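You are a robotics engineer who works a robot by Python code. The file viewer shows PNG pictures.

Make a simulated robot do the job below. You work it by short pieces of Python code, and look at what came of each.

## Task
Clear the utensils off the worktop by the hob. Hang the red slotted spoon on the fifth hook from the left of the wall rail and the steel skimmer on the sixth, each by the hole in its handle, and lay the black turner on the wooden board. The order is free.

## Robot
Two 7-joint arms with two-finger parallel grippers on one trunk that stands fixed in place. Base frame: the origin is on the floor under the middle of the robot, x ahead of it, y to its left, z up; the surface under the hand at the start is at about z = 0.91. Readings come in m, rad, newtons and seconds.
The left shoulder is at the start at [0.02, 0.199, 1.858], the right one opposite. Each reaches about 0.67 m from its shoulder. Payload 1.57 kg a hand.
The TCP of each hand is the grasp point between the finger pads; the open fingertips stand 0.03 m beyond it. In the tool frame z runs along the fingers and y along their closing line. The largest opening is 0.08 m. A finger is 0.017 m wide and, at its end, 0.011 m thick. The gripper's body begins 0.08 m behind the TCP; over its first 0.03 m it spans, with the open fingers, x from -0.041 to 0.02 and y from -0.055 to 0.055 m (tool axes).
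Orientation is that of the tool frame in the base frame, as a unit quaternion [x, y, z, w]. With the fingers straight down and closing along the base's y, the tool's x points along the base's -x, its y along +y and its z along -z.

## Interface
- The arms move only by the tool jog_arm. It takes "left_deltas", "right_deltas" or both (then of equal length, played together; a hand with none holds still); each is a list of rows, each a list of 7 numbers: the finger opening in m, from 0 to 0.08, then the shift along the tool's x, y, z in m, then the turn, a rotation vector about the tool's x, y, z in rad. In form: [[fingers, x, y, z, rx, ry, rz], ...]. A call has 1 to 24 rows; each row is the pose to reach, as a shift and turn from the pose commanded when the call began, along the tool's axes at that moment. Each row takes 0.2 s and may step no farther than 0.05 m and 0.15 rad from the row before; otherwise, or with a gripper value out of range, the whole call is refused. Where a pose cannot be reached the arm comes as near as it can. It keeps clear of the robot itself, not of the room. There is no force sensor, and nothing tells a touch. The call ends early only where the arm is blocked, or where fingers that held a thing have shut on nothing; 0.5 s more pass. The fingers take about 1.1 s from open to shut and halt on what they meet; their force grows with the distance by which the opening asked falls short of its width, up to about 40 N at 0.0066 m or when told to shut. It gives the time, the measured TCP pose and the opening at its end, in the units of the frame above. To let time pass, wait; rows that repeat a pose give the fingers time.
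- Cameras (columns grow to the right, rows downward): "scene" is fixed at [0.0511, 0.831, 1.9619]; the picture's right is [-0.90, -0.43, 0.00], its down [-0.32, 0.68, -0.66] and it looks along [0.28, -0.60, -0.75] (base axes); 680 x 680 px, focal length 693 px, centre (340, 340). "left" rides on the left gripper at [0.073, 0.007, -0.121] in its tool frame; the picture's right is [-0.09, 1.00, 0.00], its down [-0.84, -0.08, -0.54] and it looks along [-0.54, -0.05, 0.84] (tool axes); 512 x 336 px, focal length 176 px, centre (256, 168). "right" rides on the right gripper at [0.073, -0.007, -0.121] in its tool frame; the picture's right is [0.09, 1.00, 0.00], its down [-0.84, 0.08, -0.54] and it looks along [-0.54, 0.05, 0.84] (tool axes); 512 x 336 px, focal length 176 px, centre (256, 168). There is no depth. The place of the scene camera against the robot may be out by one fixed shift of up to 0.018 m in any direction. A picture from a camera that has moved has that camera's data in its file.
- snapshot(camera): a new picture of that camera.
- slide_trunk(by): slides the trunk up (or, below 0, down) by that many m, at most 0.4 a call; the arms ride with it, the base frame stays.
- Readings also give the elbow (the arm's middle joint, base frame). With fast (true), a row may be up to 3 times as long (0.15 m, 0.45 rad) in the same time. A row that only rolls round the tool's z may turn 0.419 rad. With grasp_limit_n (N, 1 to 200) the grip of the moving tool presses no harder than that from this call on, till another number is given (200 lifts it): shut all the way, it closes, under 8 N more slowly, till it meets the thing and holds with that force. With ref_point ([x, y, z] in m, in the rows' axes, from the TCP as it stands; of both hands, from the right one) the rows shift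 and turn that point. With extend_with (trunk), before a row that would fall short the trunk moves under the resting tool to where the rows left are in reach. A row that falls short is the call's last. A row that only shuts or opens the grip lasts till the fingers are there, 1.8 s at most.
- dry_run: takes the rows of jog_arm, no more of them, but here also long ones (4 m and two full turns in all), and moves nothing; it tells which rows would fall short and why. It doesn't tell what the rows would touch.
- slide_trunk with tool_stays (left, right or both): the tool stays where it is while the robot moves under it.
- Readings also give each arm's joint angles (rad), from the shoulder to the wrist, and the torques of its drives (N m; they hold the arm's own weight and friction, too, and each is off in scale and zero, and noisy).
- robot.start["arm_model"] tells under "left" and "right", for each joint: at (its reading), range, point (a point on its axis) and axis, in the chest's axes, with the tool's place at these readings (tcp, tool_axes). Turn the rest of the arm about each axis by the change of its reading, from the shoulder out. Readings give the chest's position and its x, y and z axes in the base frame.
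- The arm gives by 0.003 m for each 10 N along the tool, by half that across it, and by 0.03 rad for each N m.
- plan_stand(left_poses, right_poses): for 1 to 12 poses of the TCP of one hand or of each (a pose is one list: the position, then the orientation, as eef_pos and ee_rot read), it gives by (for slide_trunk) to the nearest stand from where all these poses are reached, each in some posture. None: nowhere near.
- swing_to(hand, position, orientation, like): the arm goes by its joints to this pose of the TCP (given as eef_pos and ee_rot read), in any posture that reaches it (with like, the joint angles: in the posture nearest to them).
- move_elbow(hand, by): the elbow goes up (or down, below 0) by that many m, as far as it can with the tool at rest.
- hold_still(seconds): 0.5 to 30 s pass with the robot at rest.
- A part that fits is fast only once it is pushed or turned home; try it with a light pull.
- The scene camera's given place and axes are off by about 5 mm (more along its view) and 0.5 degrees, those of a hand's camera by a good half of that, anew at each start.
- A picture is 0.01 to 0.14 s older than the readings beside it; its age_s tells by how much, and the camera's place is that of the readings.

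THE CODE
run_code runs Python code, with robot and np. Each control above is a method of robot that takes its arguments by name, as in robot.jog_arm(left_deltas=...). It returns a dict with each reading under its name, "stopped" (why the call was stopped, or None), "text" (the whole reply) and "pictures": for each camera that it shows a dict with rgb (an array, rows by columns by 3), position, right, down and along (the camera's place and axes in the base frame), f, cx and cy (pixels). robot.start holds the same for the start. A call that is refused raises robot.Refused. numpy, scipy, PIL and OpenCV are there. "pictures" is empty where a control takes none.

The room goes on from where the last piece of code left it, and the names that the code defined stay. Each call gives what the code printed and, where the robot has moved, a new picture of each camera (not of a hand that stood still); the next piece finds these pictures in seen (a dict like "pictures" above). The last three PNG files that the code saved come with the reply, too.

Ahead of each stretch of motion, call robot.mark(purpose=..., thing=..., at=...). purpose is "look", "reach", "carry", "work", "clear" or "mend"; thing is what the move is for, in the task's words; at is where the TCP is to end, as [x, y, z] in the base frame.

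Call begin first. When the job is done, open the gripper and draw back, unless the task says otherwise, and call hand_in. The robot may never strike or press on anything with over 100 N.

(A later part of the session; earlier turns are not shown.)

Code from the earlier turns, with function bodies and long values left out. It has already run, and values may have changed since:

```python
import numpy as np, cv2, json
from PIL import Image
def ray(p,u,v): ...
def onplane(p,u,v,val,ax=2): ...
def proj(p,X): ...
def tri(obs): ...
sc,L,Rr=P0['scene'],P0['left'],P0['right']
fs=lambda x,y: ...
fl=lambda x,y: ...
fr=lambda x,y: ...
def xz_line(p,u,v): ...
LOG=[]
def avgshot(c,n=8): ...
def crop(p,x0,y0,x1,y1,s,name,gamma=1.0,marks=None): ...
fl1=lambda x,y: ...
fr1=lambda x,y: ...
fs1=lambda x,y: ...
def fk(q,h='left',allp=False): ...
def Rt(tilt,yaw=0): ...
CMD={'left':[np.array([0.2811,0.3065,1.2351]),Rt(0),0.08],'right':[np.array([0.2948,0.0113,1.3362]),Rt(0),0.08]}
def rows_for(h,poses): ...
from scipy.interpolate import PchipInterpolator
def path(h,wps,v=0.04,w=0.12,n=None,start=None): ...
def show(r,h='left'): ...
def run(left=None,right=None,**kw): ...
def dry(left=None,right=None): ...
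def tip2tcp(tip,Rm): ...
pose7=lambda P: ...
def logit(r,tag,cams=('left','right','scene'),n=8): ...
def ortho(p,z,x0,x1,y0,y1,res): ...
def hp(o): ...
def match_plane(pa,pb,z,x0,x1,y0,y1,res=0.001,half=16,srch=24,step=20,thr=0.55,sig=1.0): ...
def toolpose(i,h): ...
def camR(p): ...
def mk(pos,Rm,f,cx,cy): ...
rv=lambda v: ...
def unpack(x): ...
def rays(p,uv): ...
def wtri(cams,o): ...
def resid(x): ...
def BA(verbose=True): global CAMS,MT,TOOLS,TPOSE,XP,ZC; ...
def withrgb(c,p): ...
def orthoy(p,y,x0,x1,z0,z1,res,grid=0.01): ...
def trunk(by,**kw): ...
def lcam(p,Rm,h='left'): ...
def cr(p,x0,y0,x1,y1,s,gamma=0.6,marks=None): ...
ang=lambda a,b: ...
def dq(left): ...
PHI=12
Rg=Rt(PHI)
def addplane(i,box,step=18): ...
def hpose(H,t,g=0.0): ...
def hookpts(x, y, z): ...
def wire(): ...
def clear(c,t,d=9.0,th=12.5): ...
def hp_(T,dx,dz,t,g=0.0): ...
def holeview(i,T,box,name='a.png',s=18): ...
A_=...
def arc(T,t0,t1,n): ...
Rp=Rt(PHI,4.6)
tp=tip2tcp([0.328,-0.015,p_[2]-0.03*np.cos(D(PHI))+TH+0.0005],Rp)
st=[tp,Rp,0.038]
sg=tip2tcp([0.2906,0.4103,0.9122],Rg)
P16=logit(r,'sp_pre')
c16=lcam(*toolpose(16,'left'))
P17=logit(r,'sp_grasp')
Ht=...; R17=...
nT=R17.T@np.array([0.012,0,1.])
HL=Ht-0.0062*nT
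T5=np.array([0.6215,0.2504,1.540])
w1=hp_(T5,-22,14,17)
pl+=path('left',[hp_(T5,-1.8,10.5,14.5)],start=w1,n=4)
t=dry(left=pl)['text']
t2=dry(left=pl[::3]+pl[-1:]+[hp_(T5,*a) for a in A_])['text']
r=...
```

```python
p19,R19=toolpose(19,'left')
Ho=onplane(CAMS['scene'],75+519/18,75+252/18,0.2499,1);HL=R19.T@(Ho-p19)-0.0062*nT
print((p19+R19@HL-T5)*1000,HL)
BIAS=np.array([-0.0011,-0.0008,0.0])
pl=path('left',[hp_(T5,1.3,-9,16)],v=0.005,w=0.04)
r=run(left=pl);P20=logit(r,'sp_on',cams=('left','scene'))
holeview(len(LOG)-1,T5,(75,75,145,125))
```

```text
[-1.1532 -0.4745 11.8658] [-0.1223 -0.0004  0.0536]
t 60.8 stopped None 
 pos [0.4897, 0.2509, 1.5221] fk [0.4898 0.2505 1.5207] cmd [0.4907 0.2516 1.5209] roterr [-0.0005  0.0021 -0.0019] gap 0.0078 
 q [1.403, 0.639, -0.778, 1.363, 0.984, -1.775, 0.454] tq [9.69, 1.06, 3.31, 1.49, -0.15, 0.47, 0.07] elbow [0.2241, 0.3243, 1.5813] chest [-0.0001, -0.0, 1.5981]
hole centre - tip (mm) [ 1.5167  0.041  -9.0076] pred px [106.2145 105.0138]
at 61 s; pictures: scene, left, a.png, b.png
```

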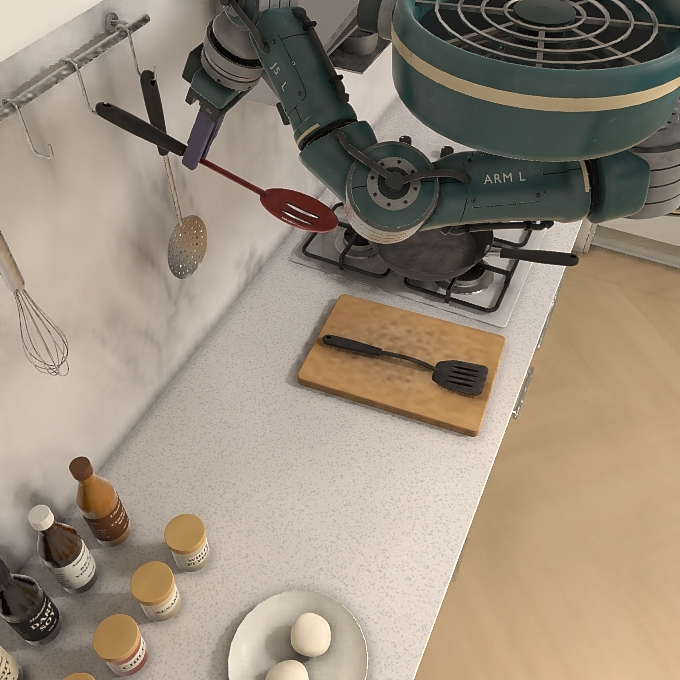

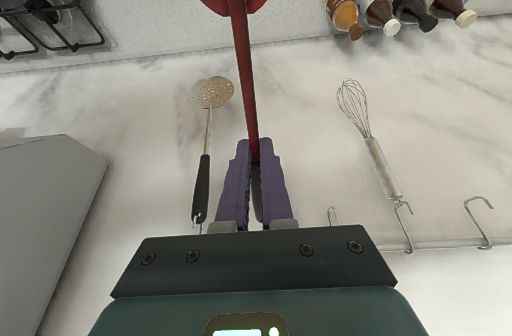

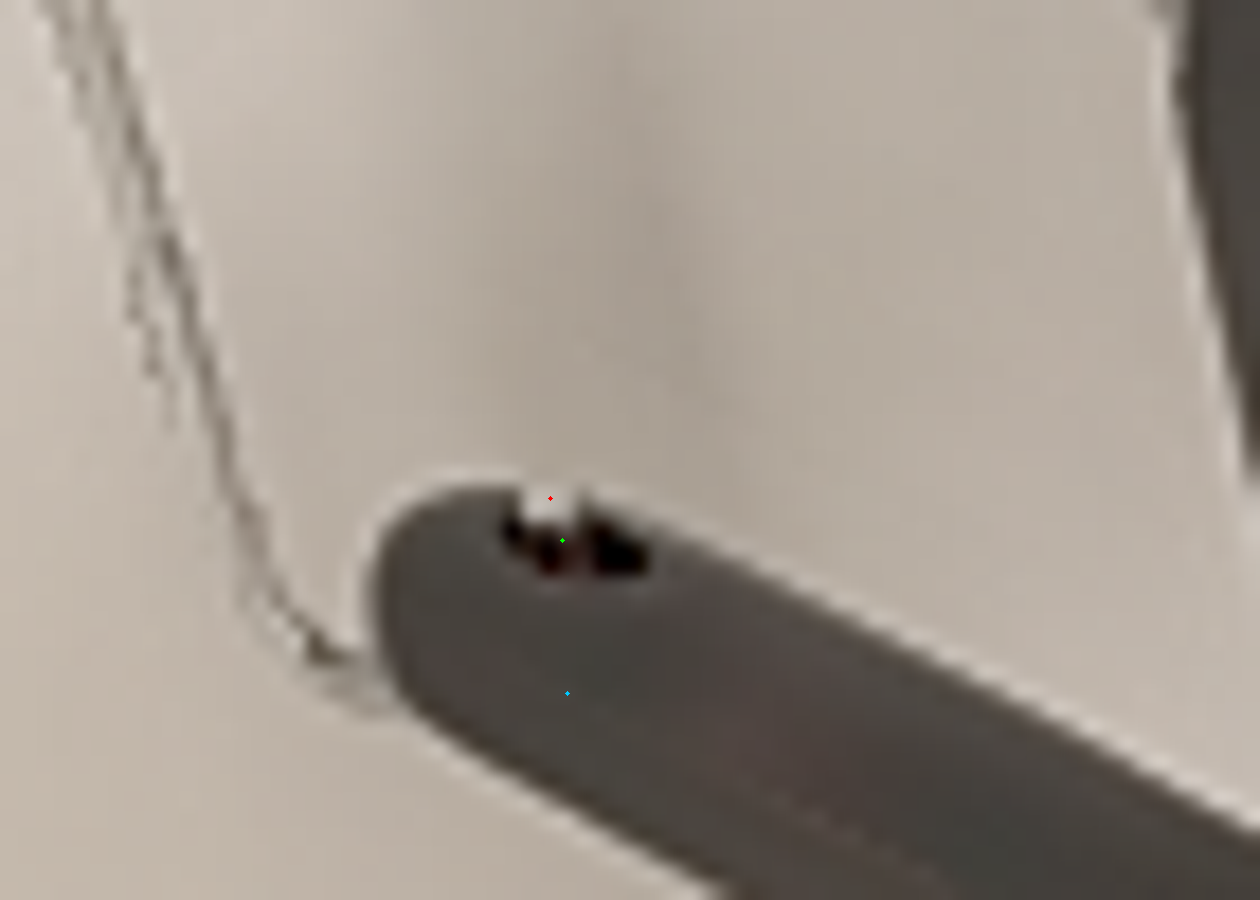

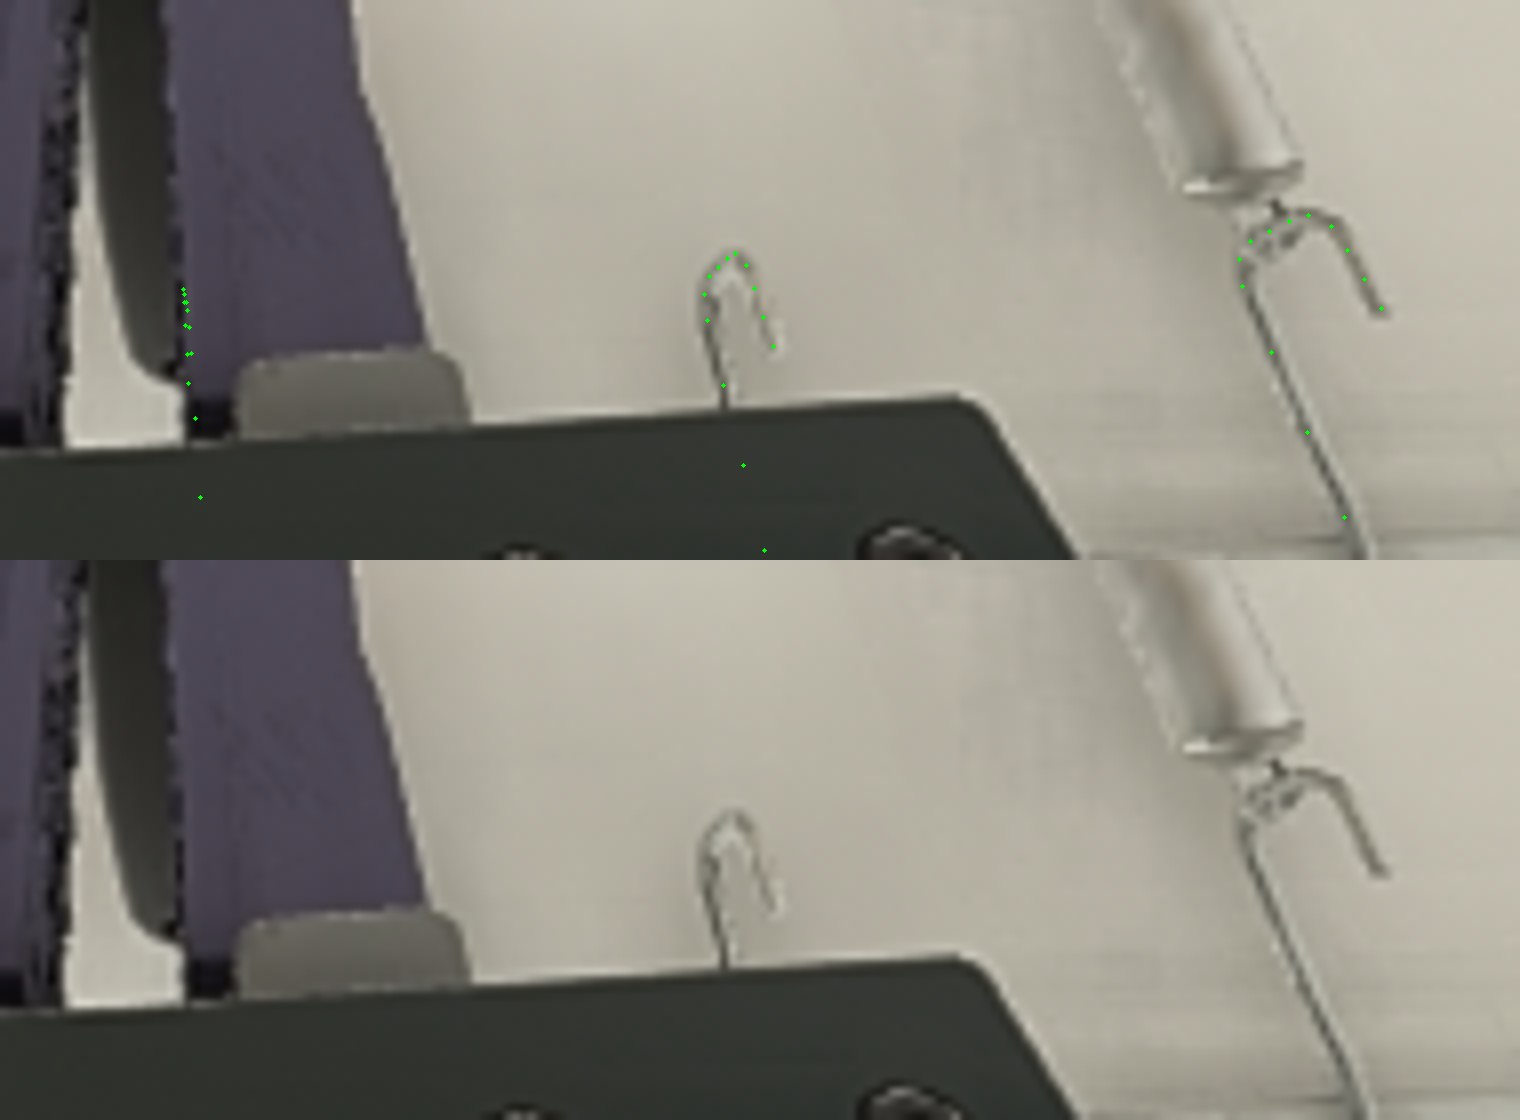

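```python
HL=HL+np.array([0.0006,0,-0.0001]);BIAS=np.array([-0.001,-0.0008,-0.0003])
A_=np.array([(1.3,-9,16),(2.2,-11.2,25),(4.0,-13.6,40),(5.4,-14.7,50),(7.2,-15.7,60),(9.4,-16.3,70),(11.9,-16.7,80),(14.3,-17.0,88)])
fa=PchipInterpolator(A_[:,2],A_[:,:2])
pl=arc(T5,16,88,24)
t=dry(left=pl)['text']
if t.startswith('every'):
    r=run(left=pl);P21=logit(r,'sp_vert',cams=('left','scene'))
    holeview(len(LOG)-1,T5,(70,85,140,135))
```

```text
every row is in reach
t 66.1 stopped None 
 pos [0.6042, 0.251, 1.3926] fk [0.6049 0.2502 1.3935] cmd [0.6053 0.2516 1.3941] roterr [ 0.0013 -0.0024 -0.0015] gap 0.0078 
 q [0.726, -0.051, 0.541, 0.67, -1.016, 0.513, 0.611] tq [10.52, 0.64, -1.33, 3.66, 0.38, 0.75, 0.09] elbow [0.1961, 0.1998, 1.4374] chest [-0.0001, -0.0, 1.5983]
hole centre - tip (mm) [ 14.6668  -0.1035 -17.5499] pred px [103.5136 114.1272]
at 66 s; pictures: scene, left, a.png, b.png
```

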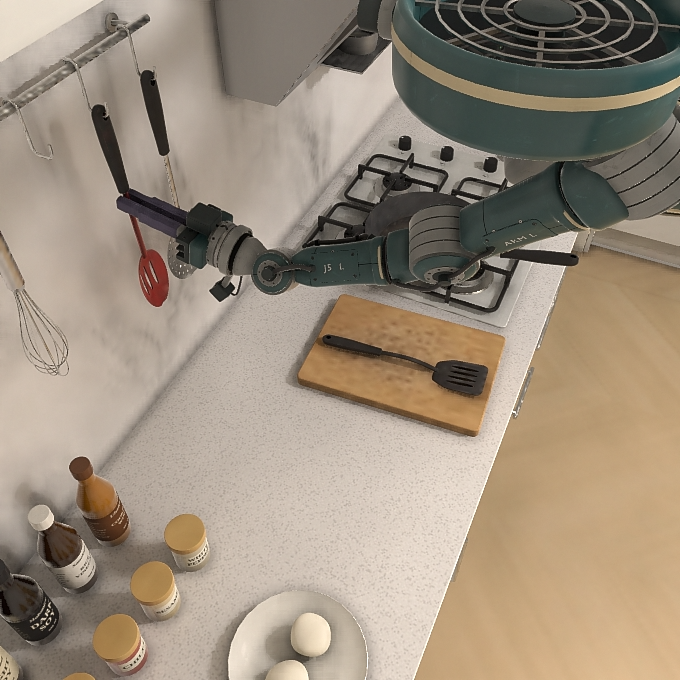

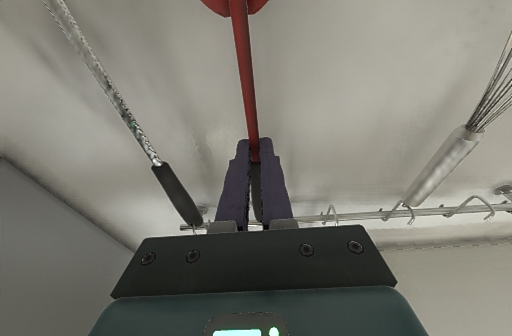

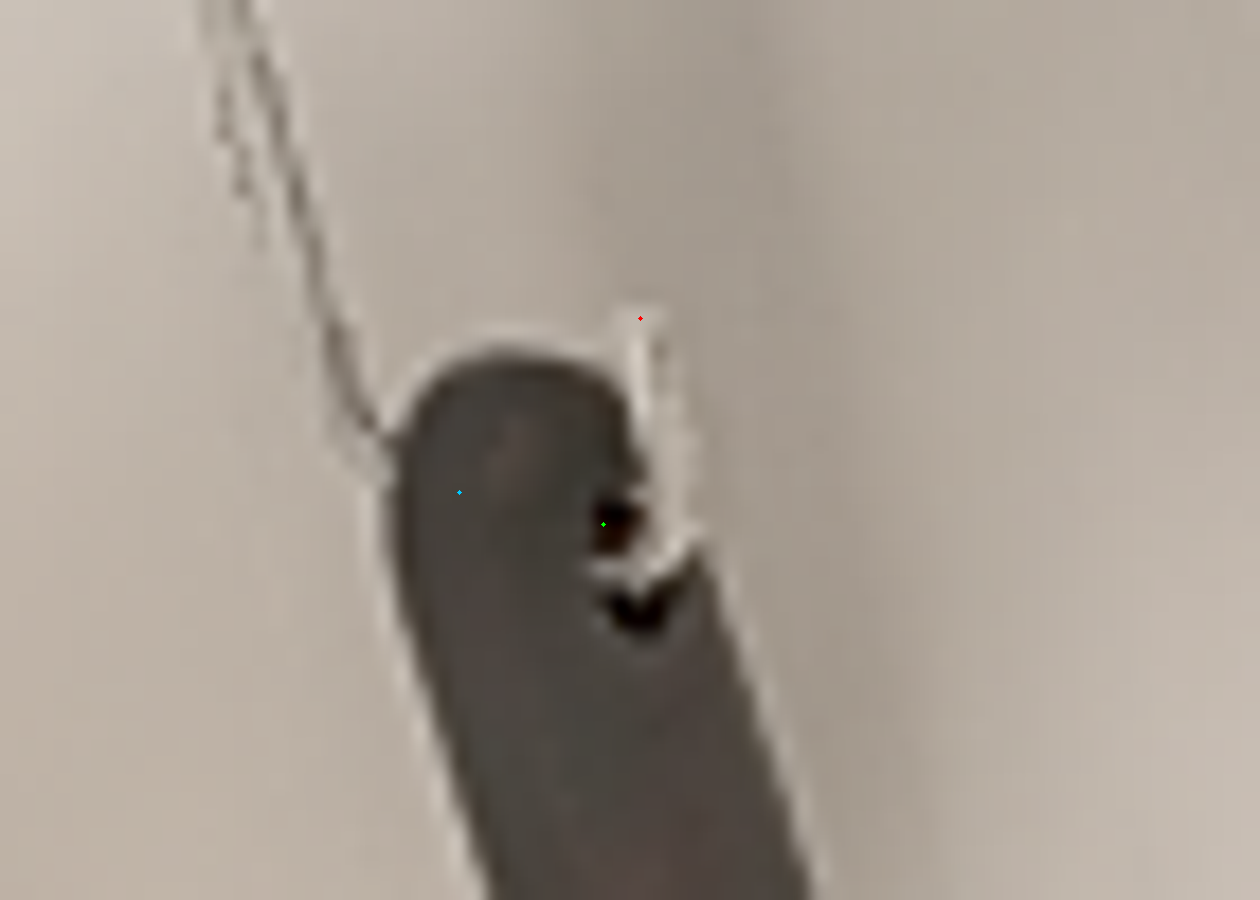

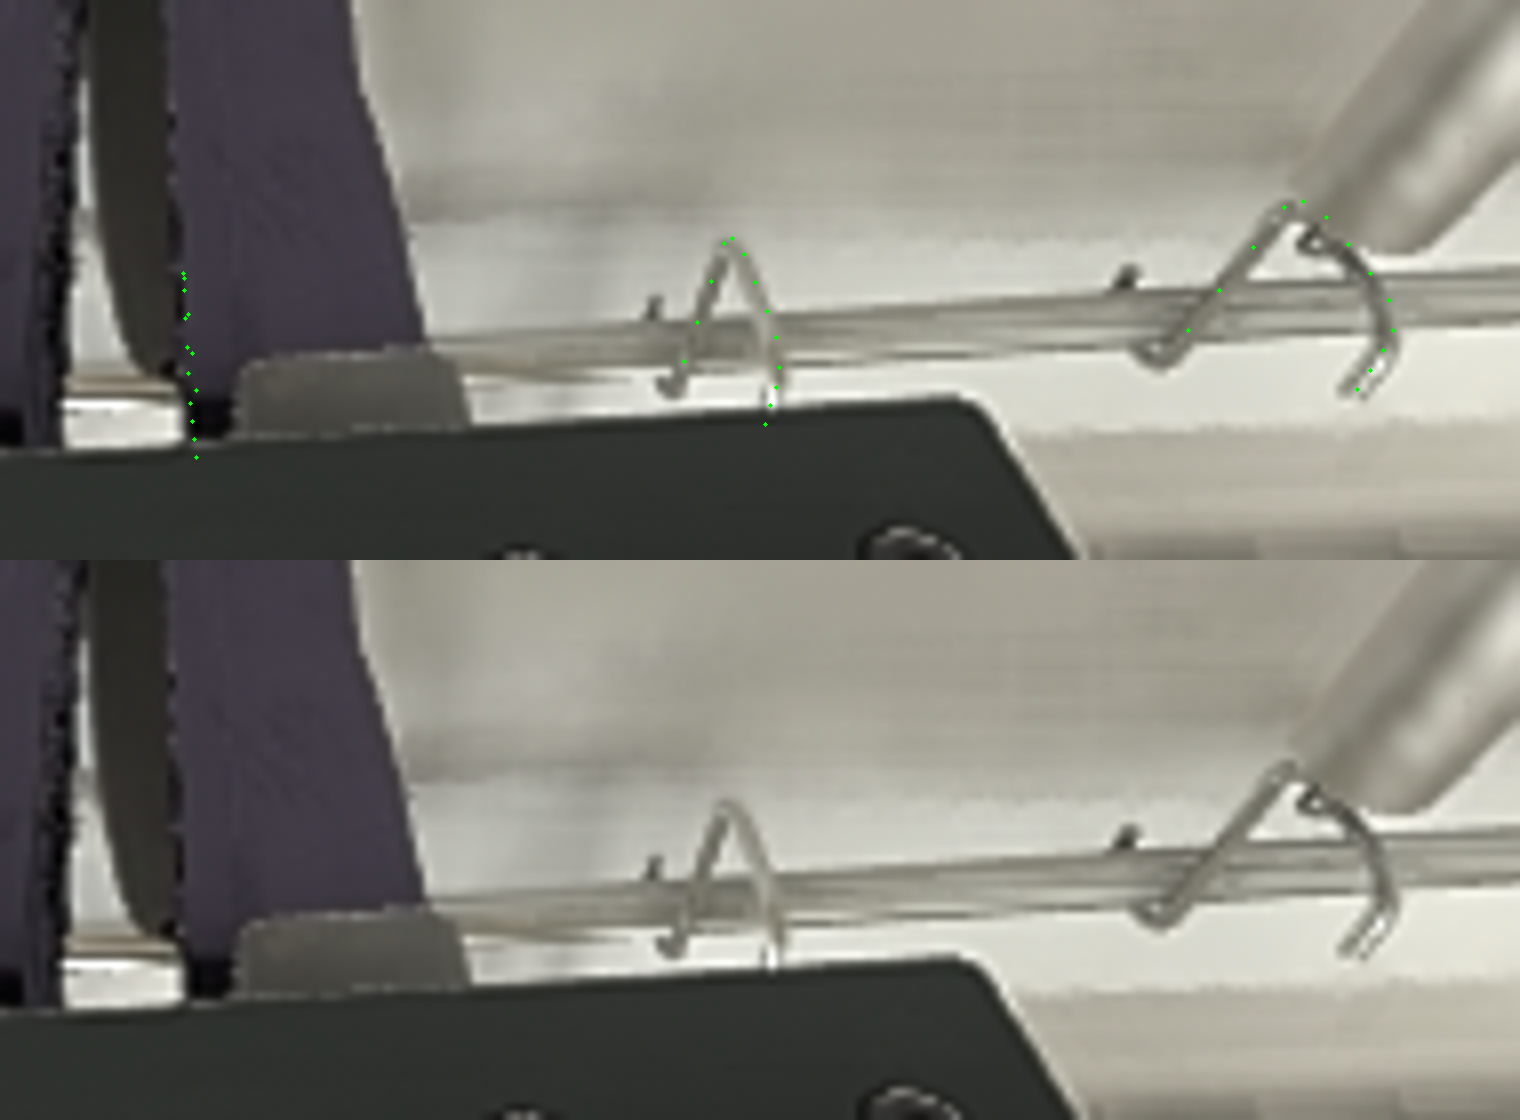

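```python
p_,R_,_=CMD['left'];st=[p_,R_,0.04]
end=np.array([0.43,0.26,1.365])
pl=path('left',[[p_+[-0.06,0.001,-0.011],Rt(96),0.05],[end,Rt(80),0.08]],v=0.032,start=st)
t=dry(left=[st]+pl)['text']
if t.startswith('every'):
    robot.mark(purpose='clear',thing='red slotted spoon',at=[float(x) for x in end])
    r=run(left=[st]+pl);P22=logit(r,'end')
    crop(P22['scene'],0,20,260,330,3.5,'a.png',0.8)
    crop(P22['left'],150,0,512,230,4,'b.png',0.8)
    d=np.abs(P22['scene']['rgb']-np.asarray(sc['rgb'],float)).max(-1);Image.fromarray(np.clip(d*3,0,255).astype(np.uint8)).save('c.png')
```

```text
every row is in reach
t 69.0 stopped None 
 pos [0.4298, 0.2583, 1.3633] fk [0.4294 0.2589 1.3644] cmd [0.43  0.26  1.365] roterr [ 0.0005 -0.0004 -0.0056] gap 0.0796 
 q [-0.106, 0.778, -0.344, 2.023, -0.562, -0.578, 1.286] tq [4.53, 3.26, 3.02, 2.71, -0.44, 0.32, 0.0] elbow [0.0266, 0.3596, 1.4171] chest [-0.0001, -0.0, 1.5979]
at 69 s; pictures: scene, left, a.png, b.png, c.png
```

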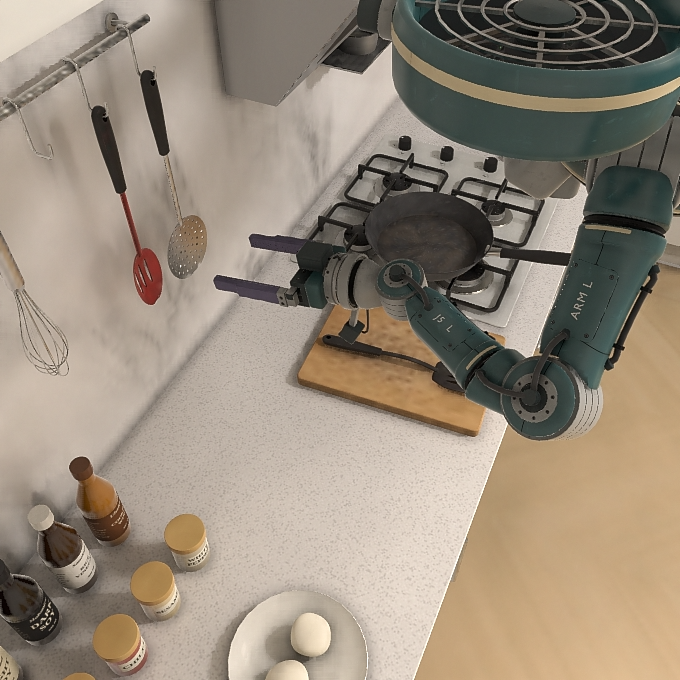

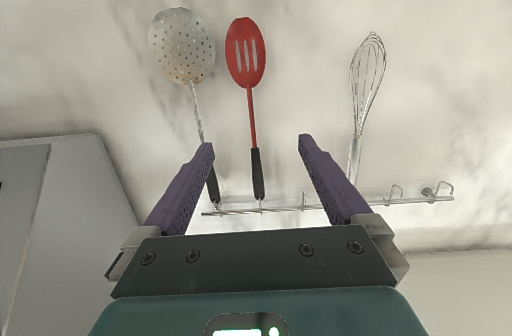

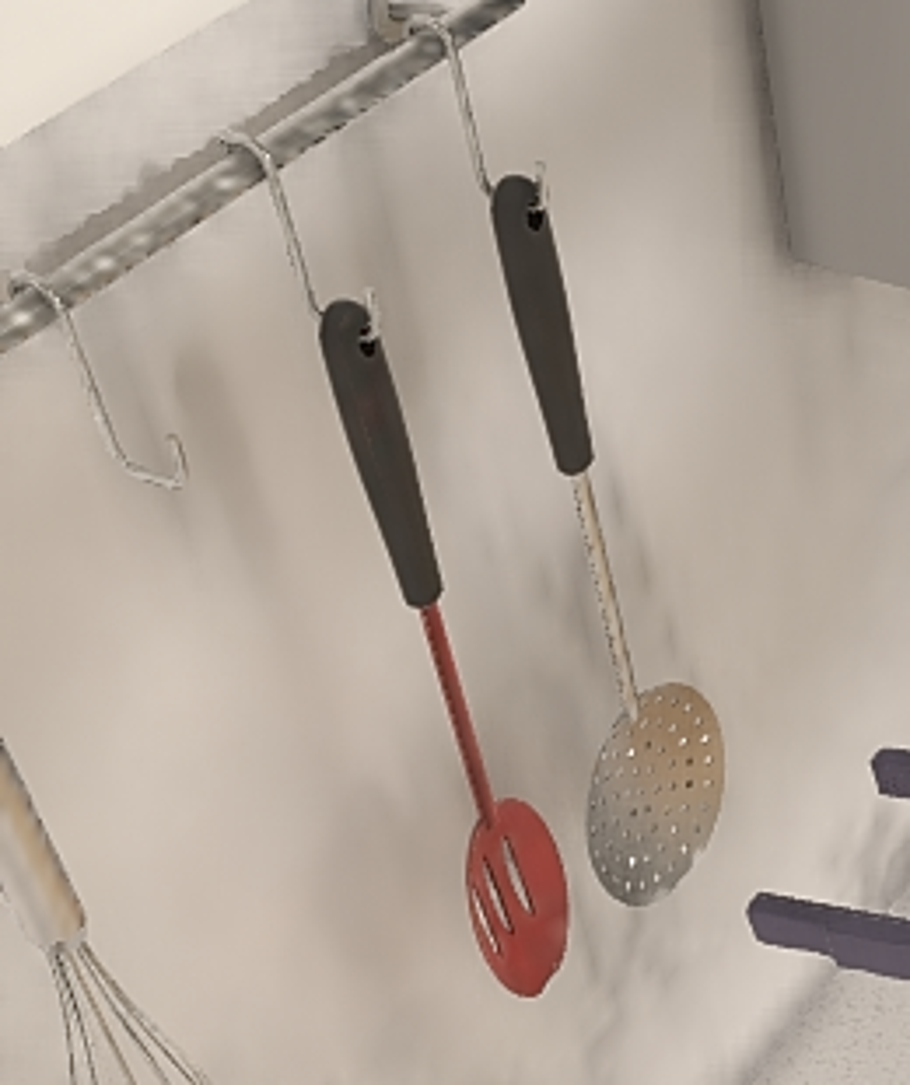

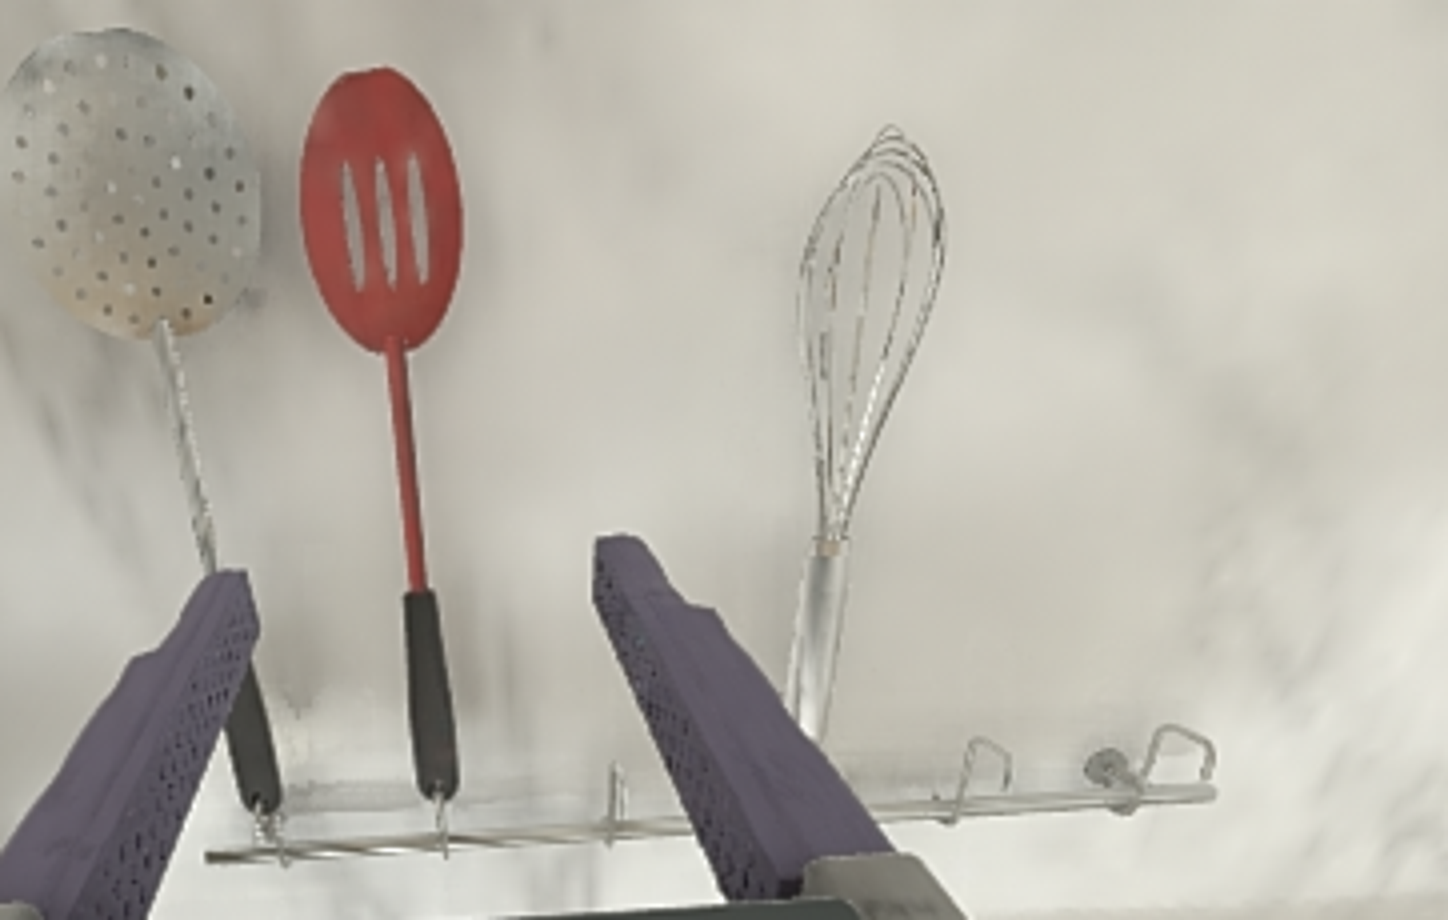

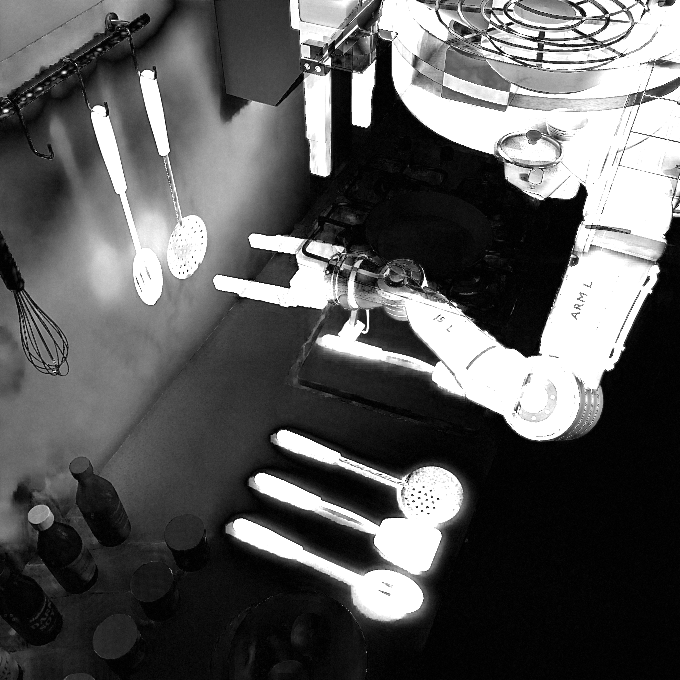

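Request:
hand_in()

```text
Handed in.
```

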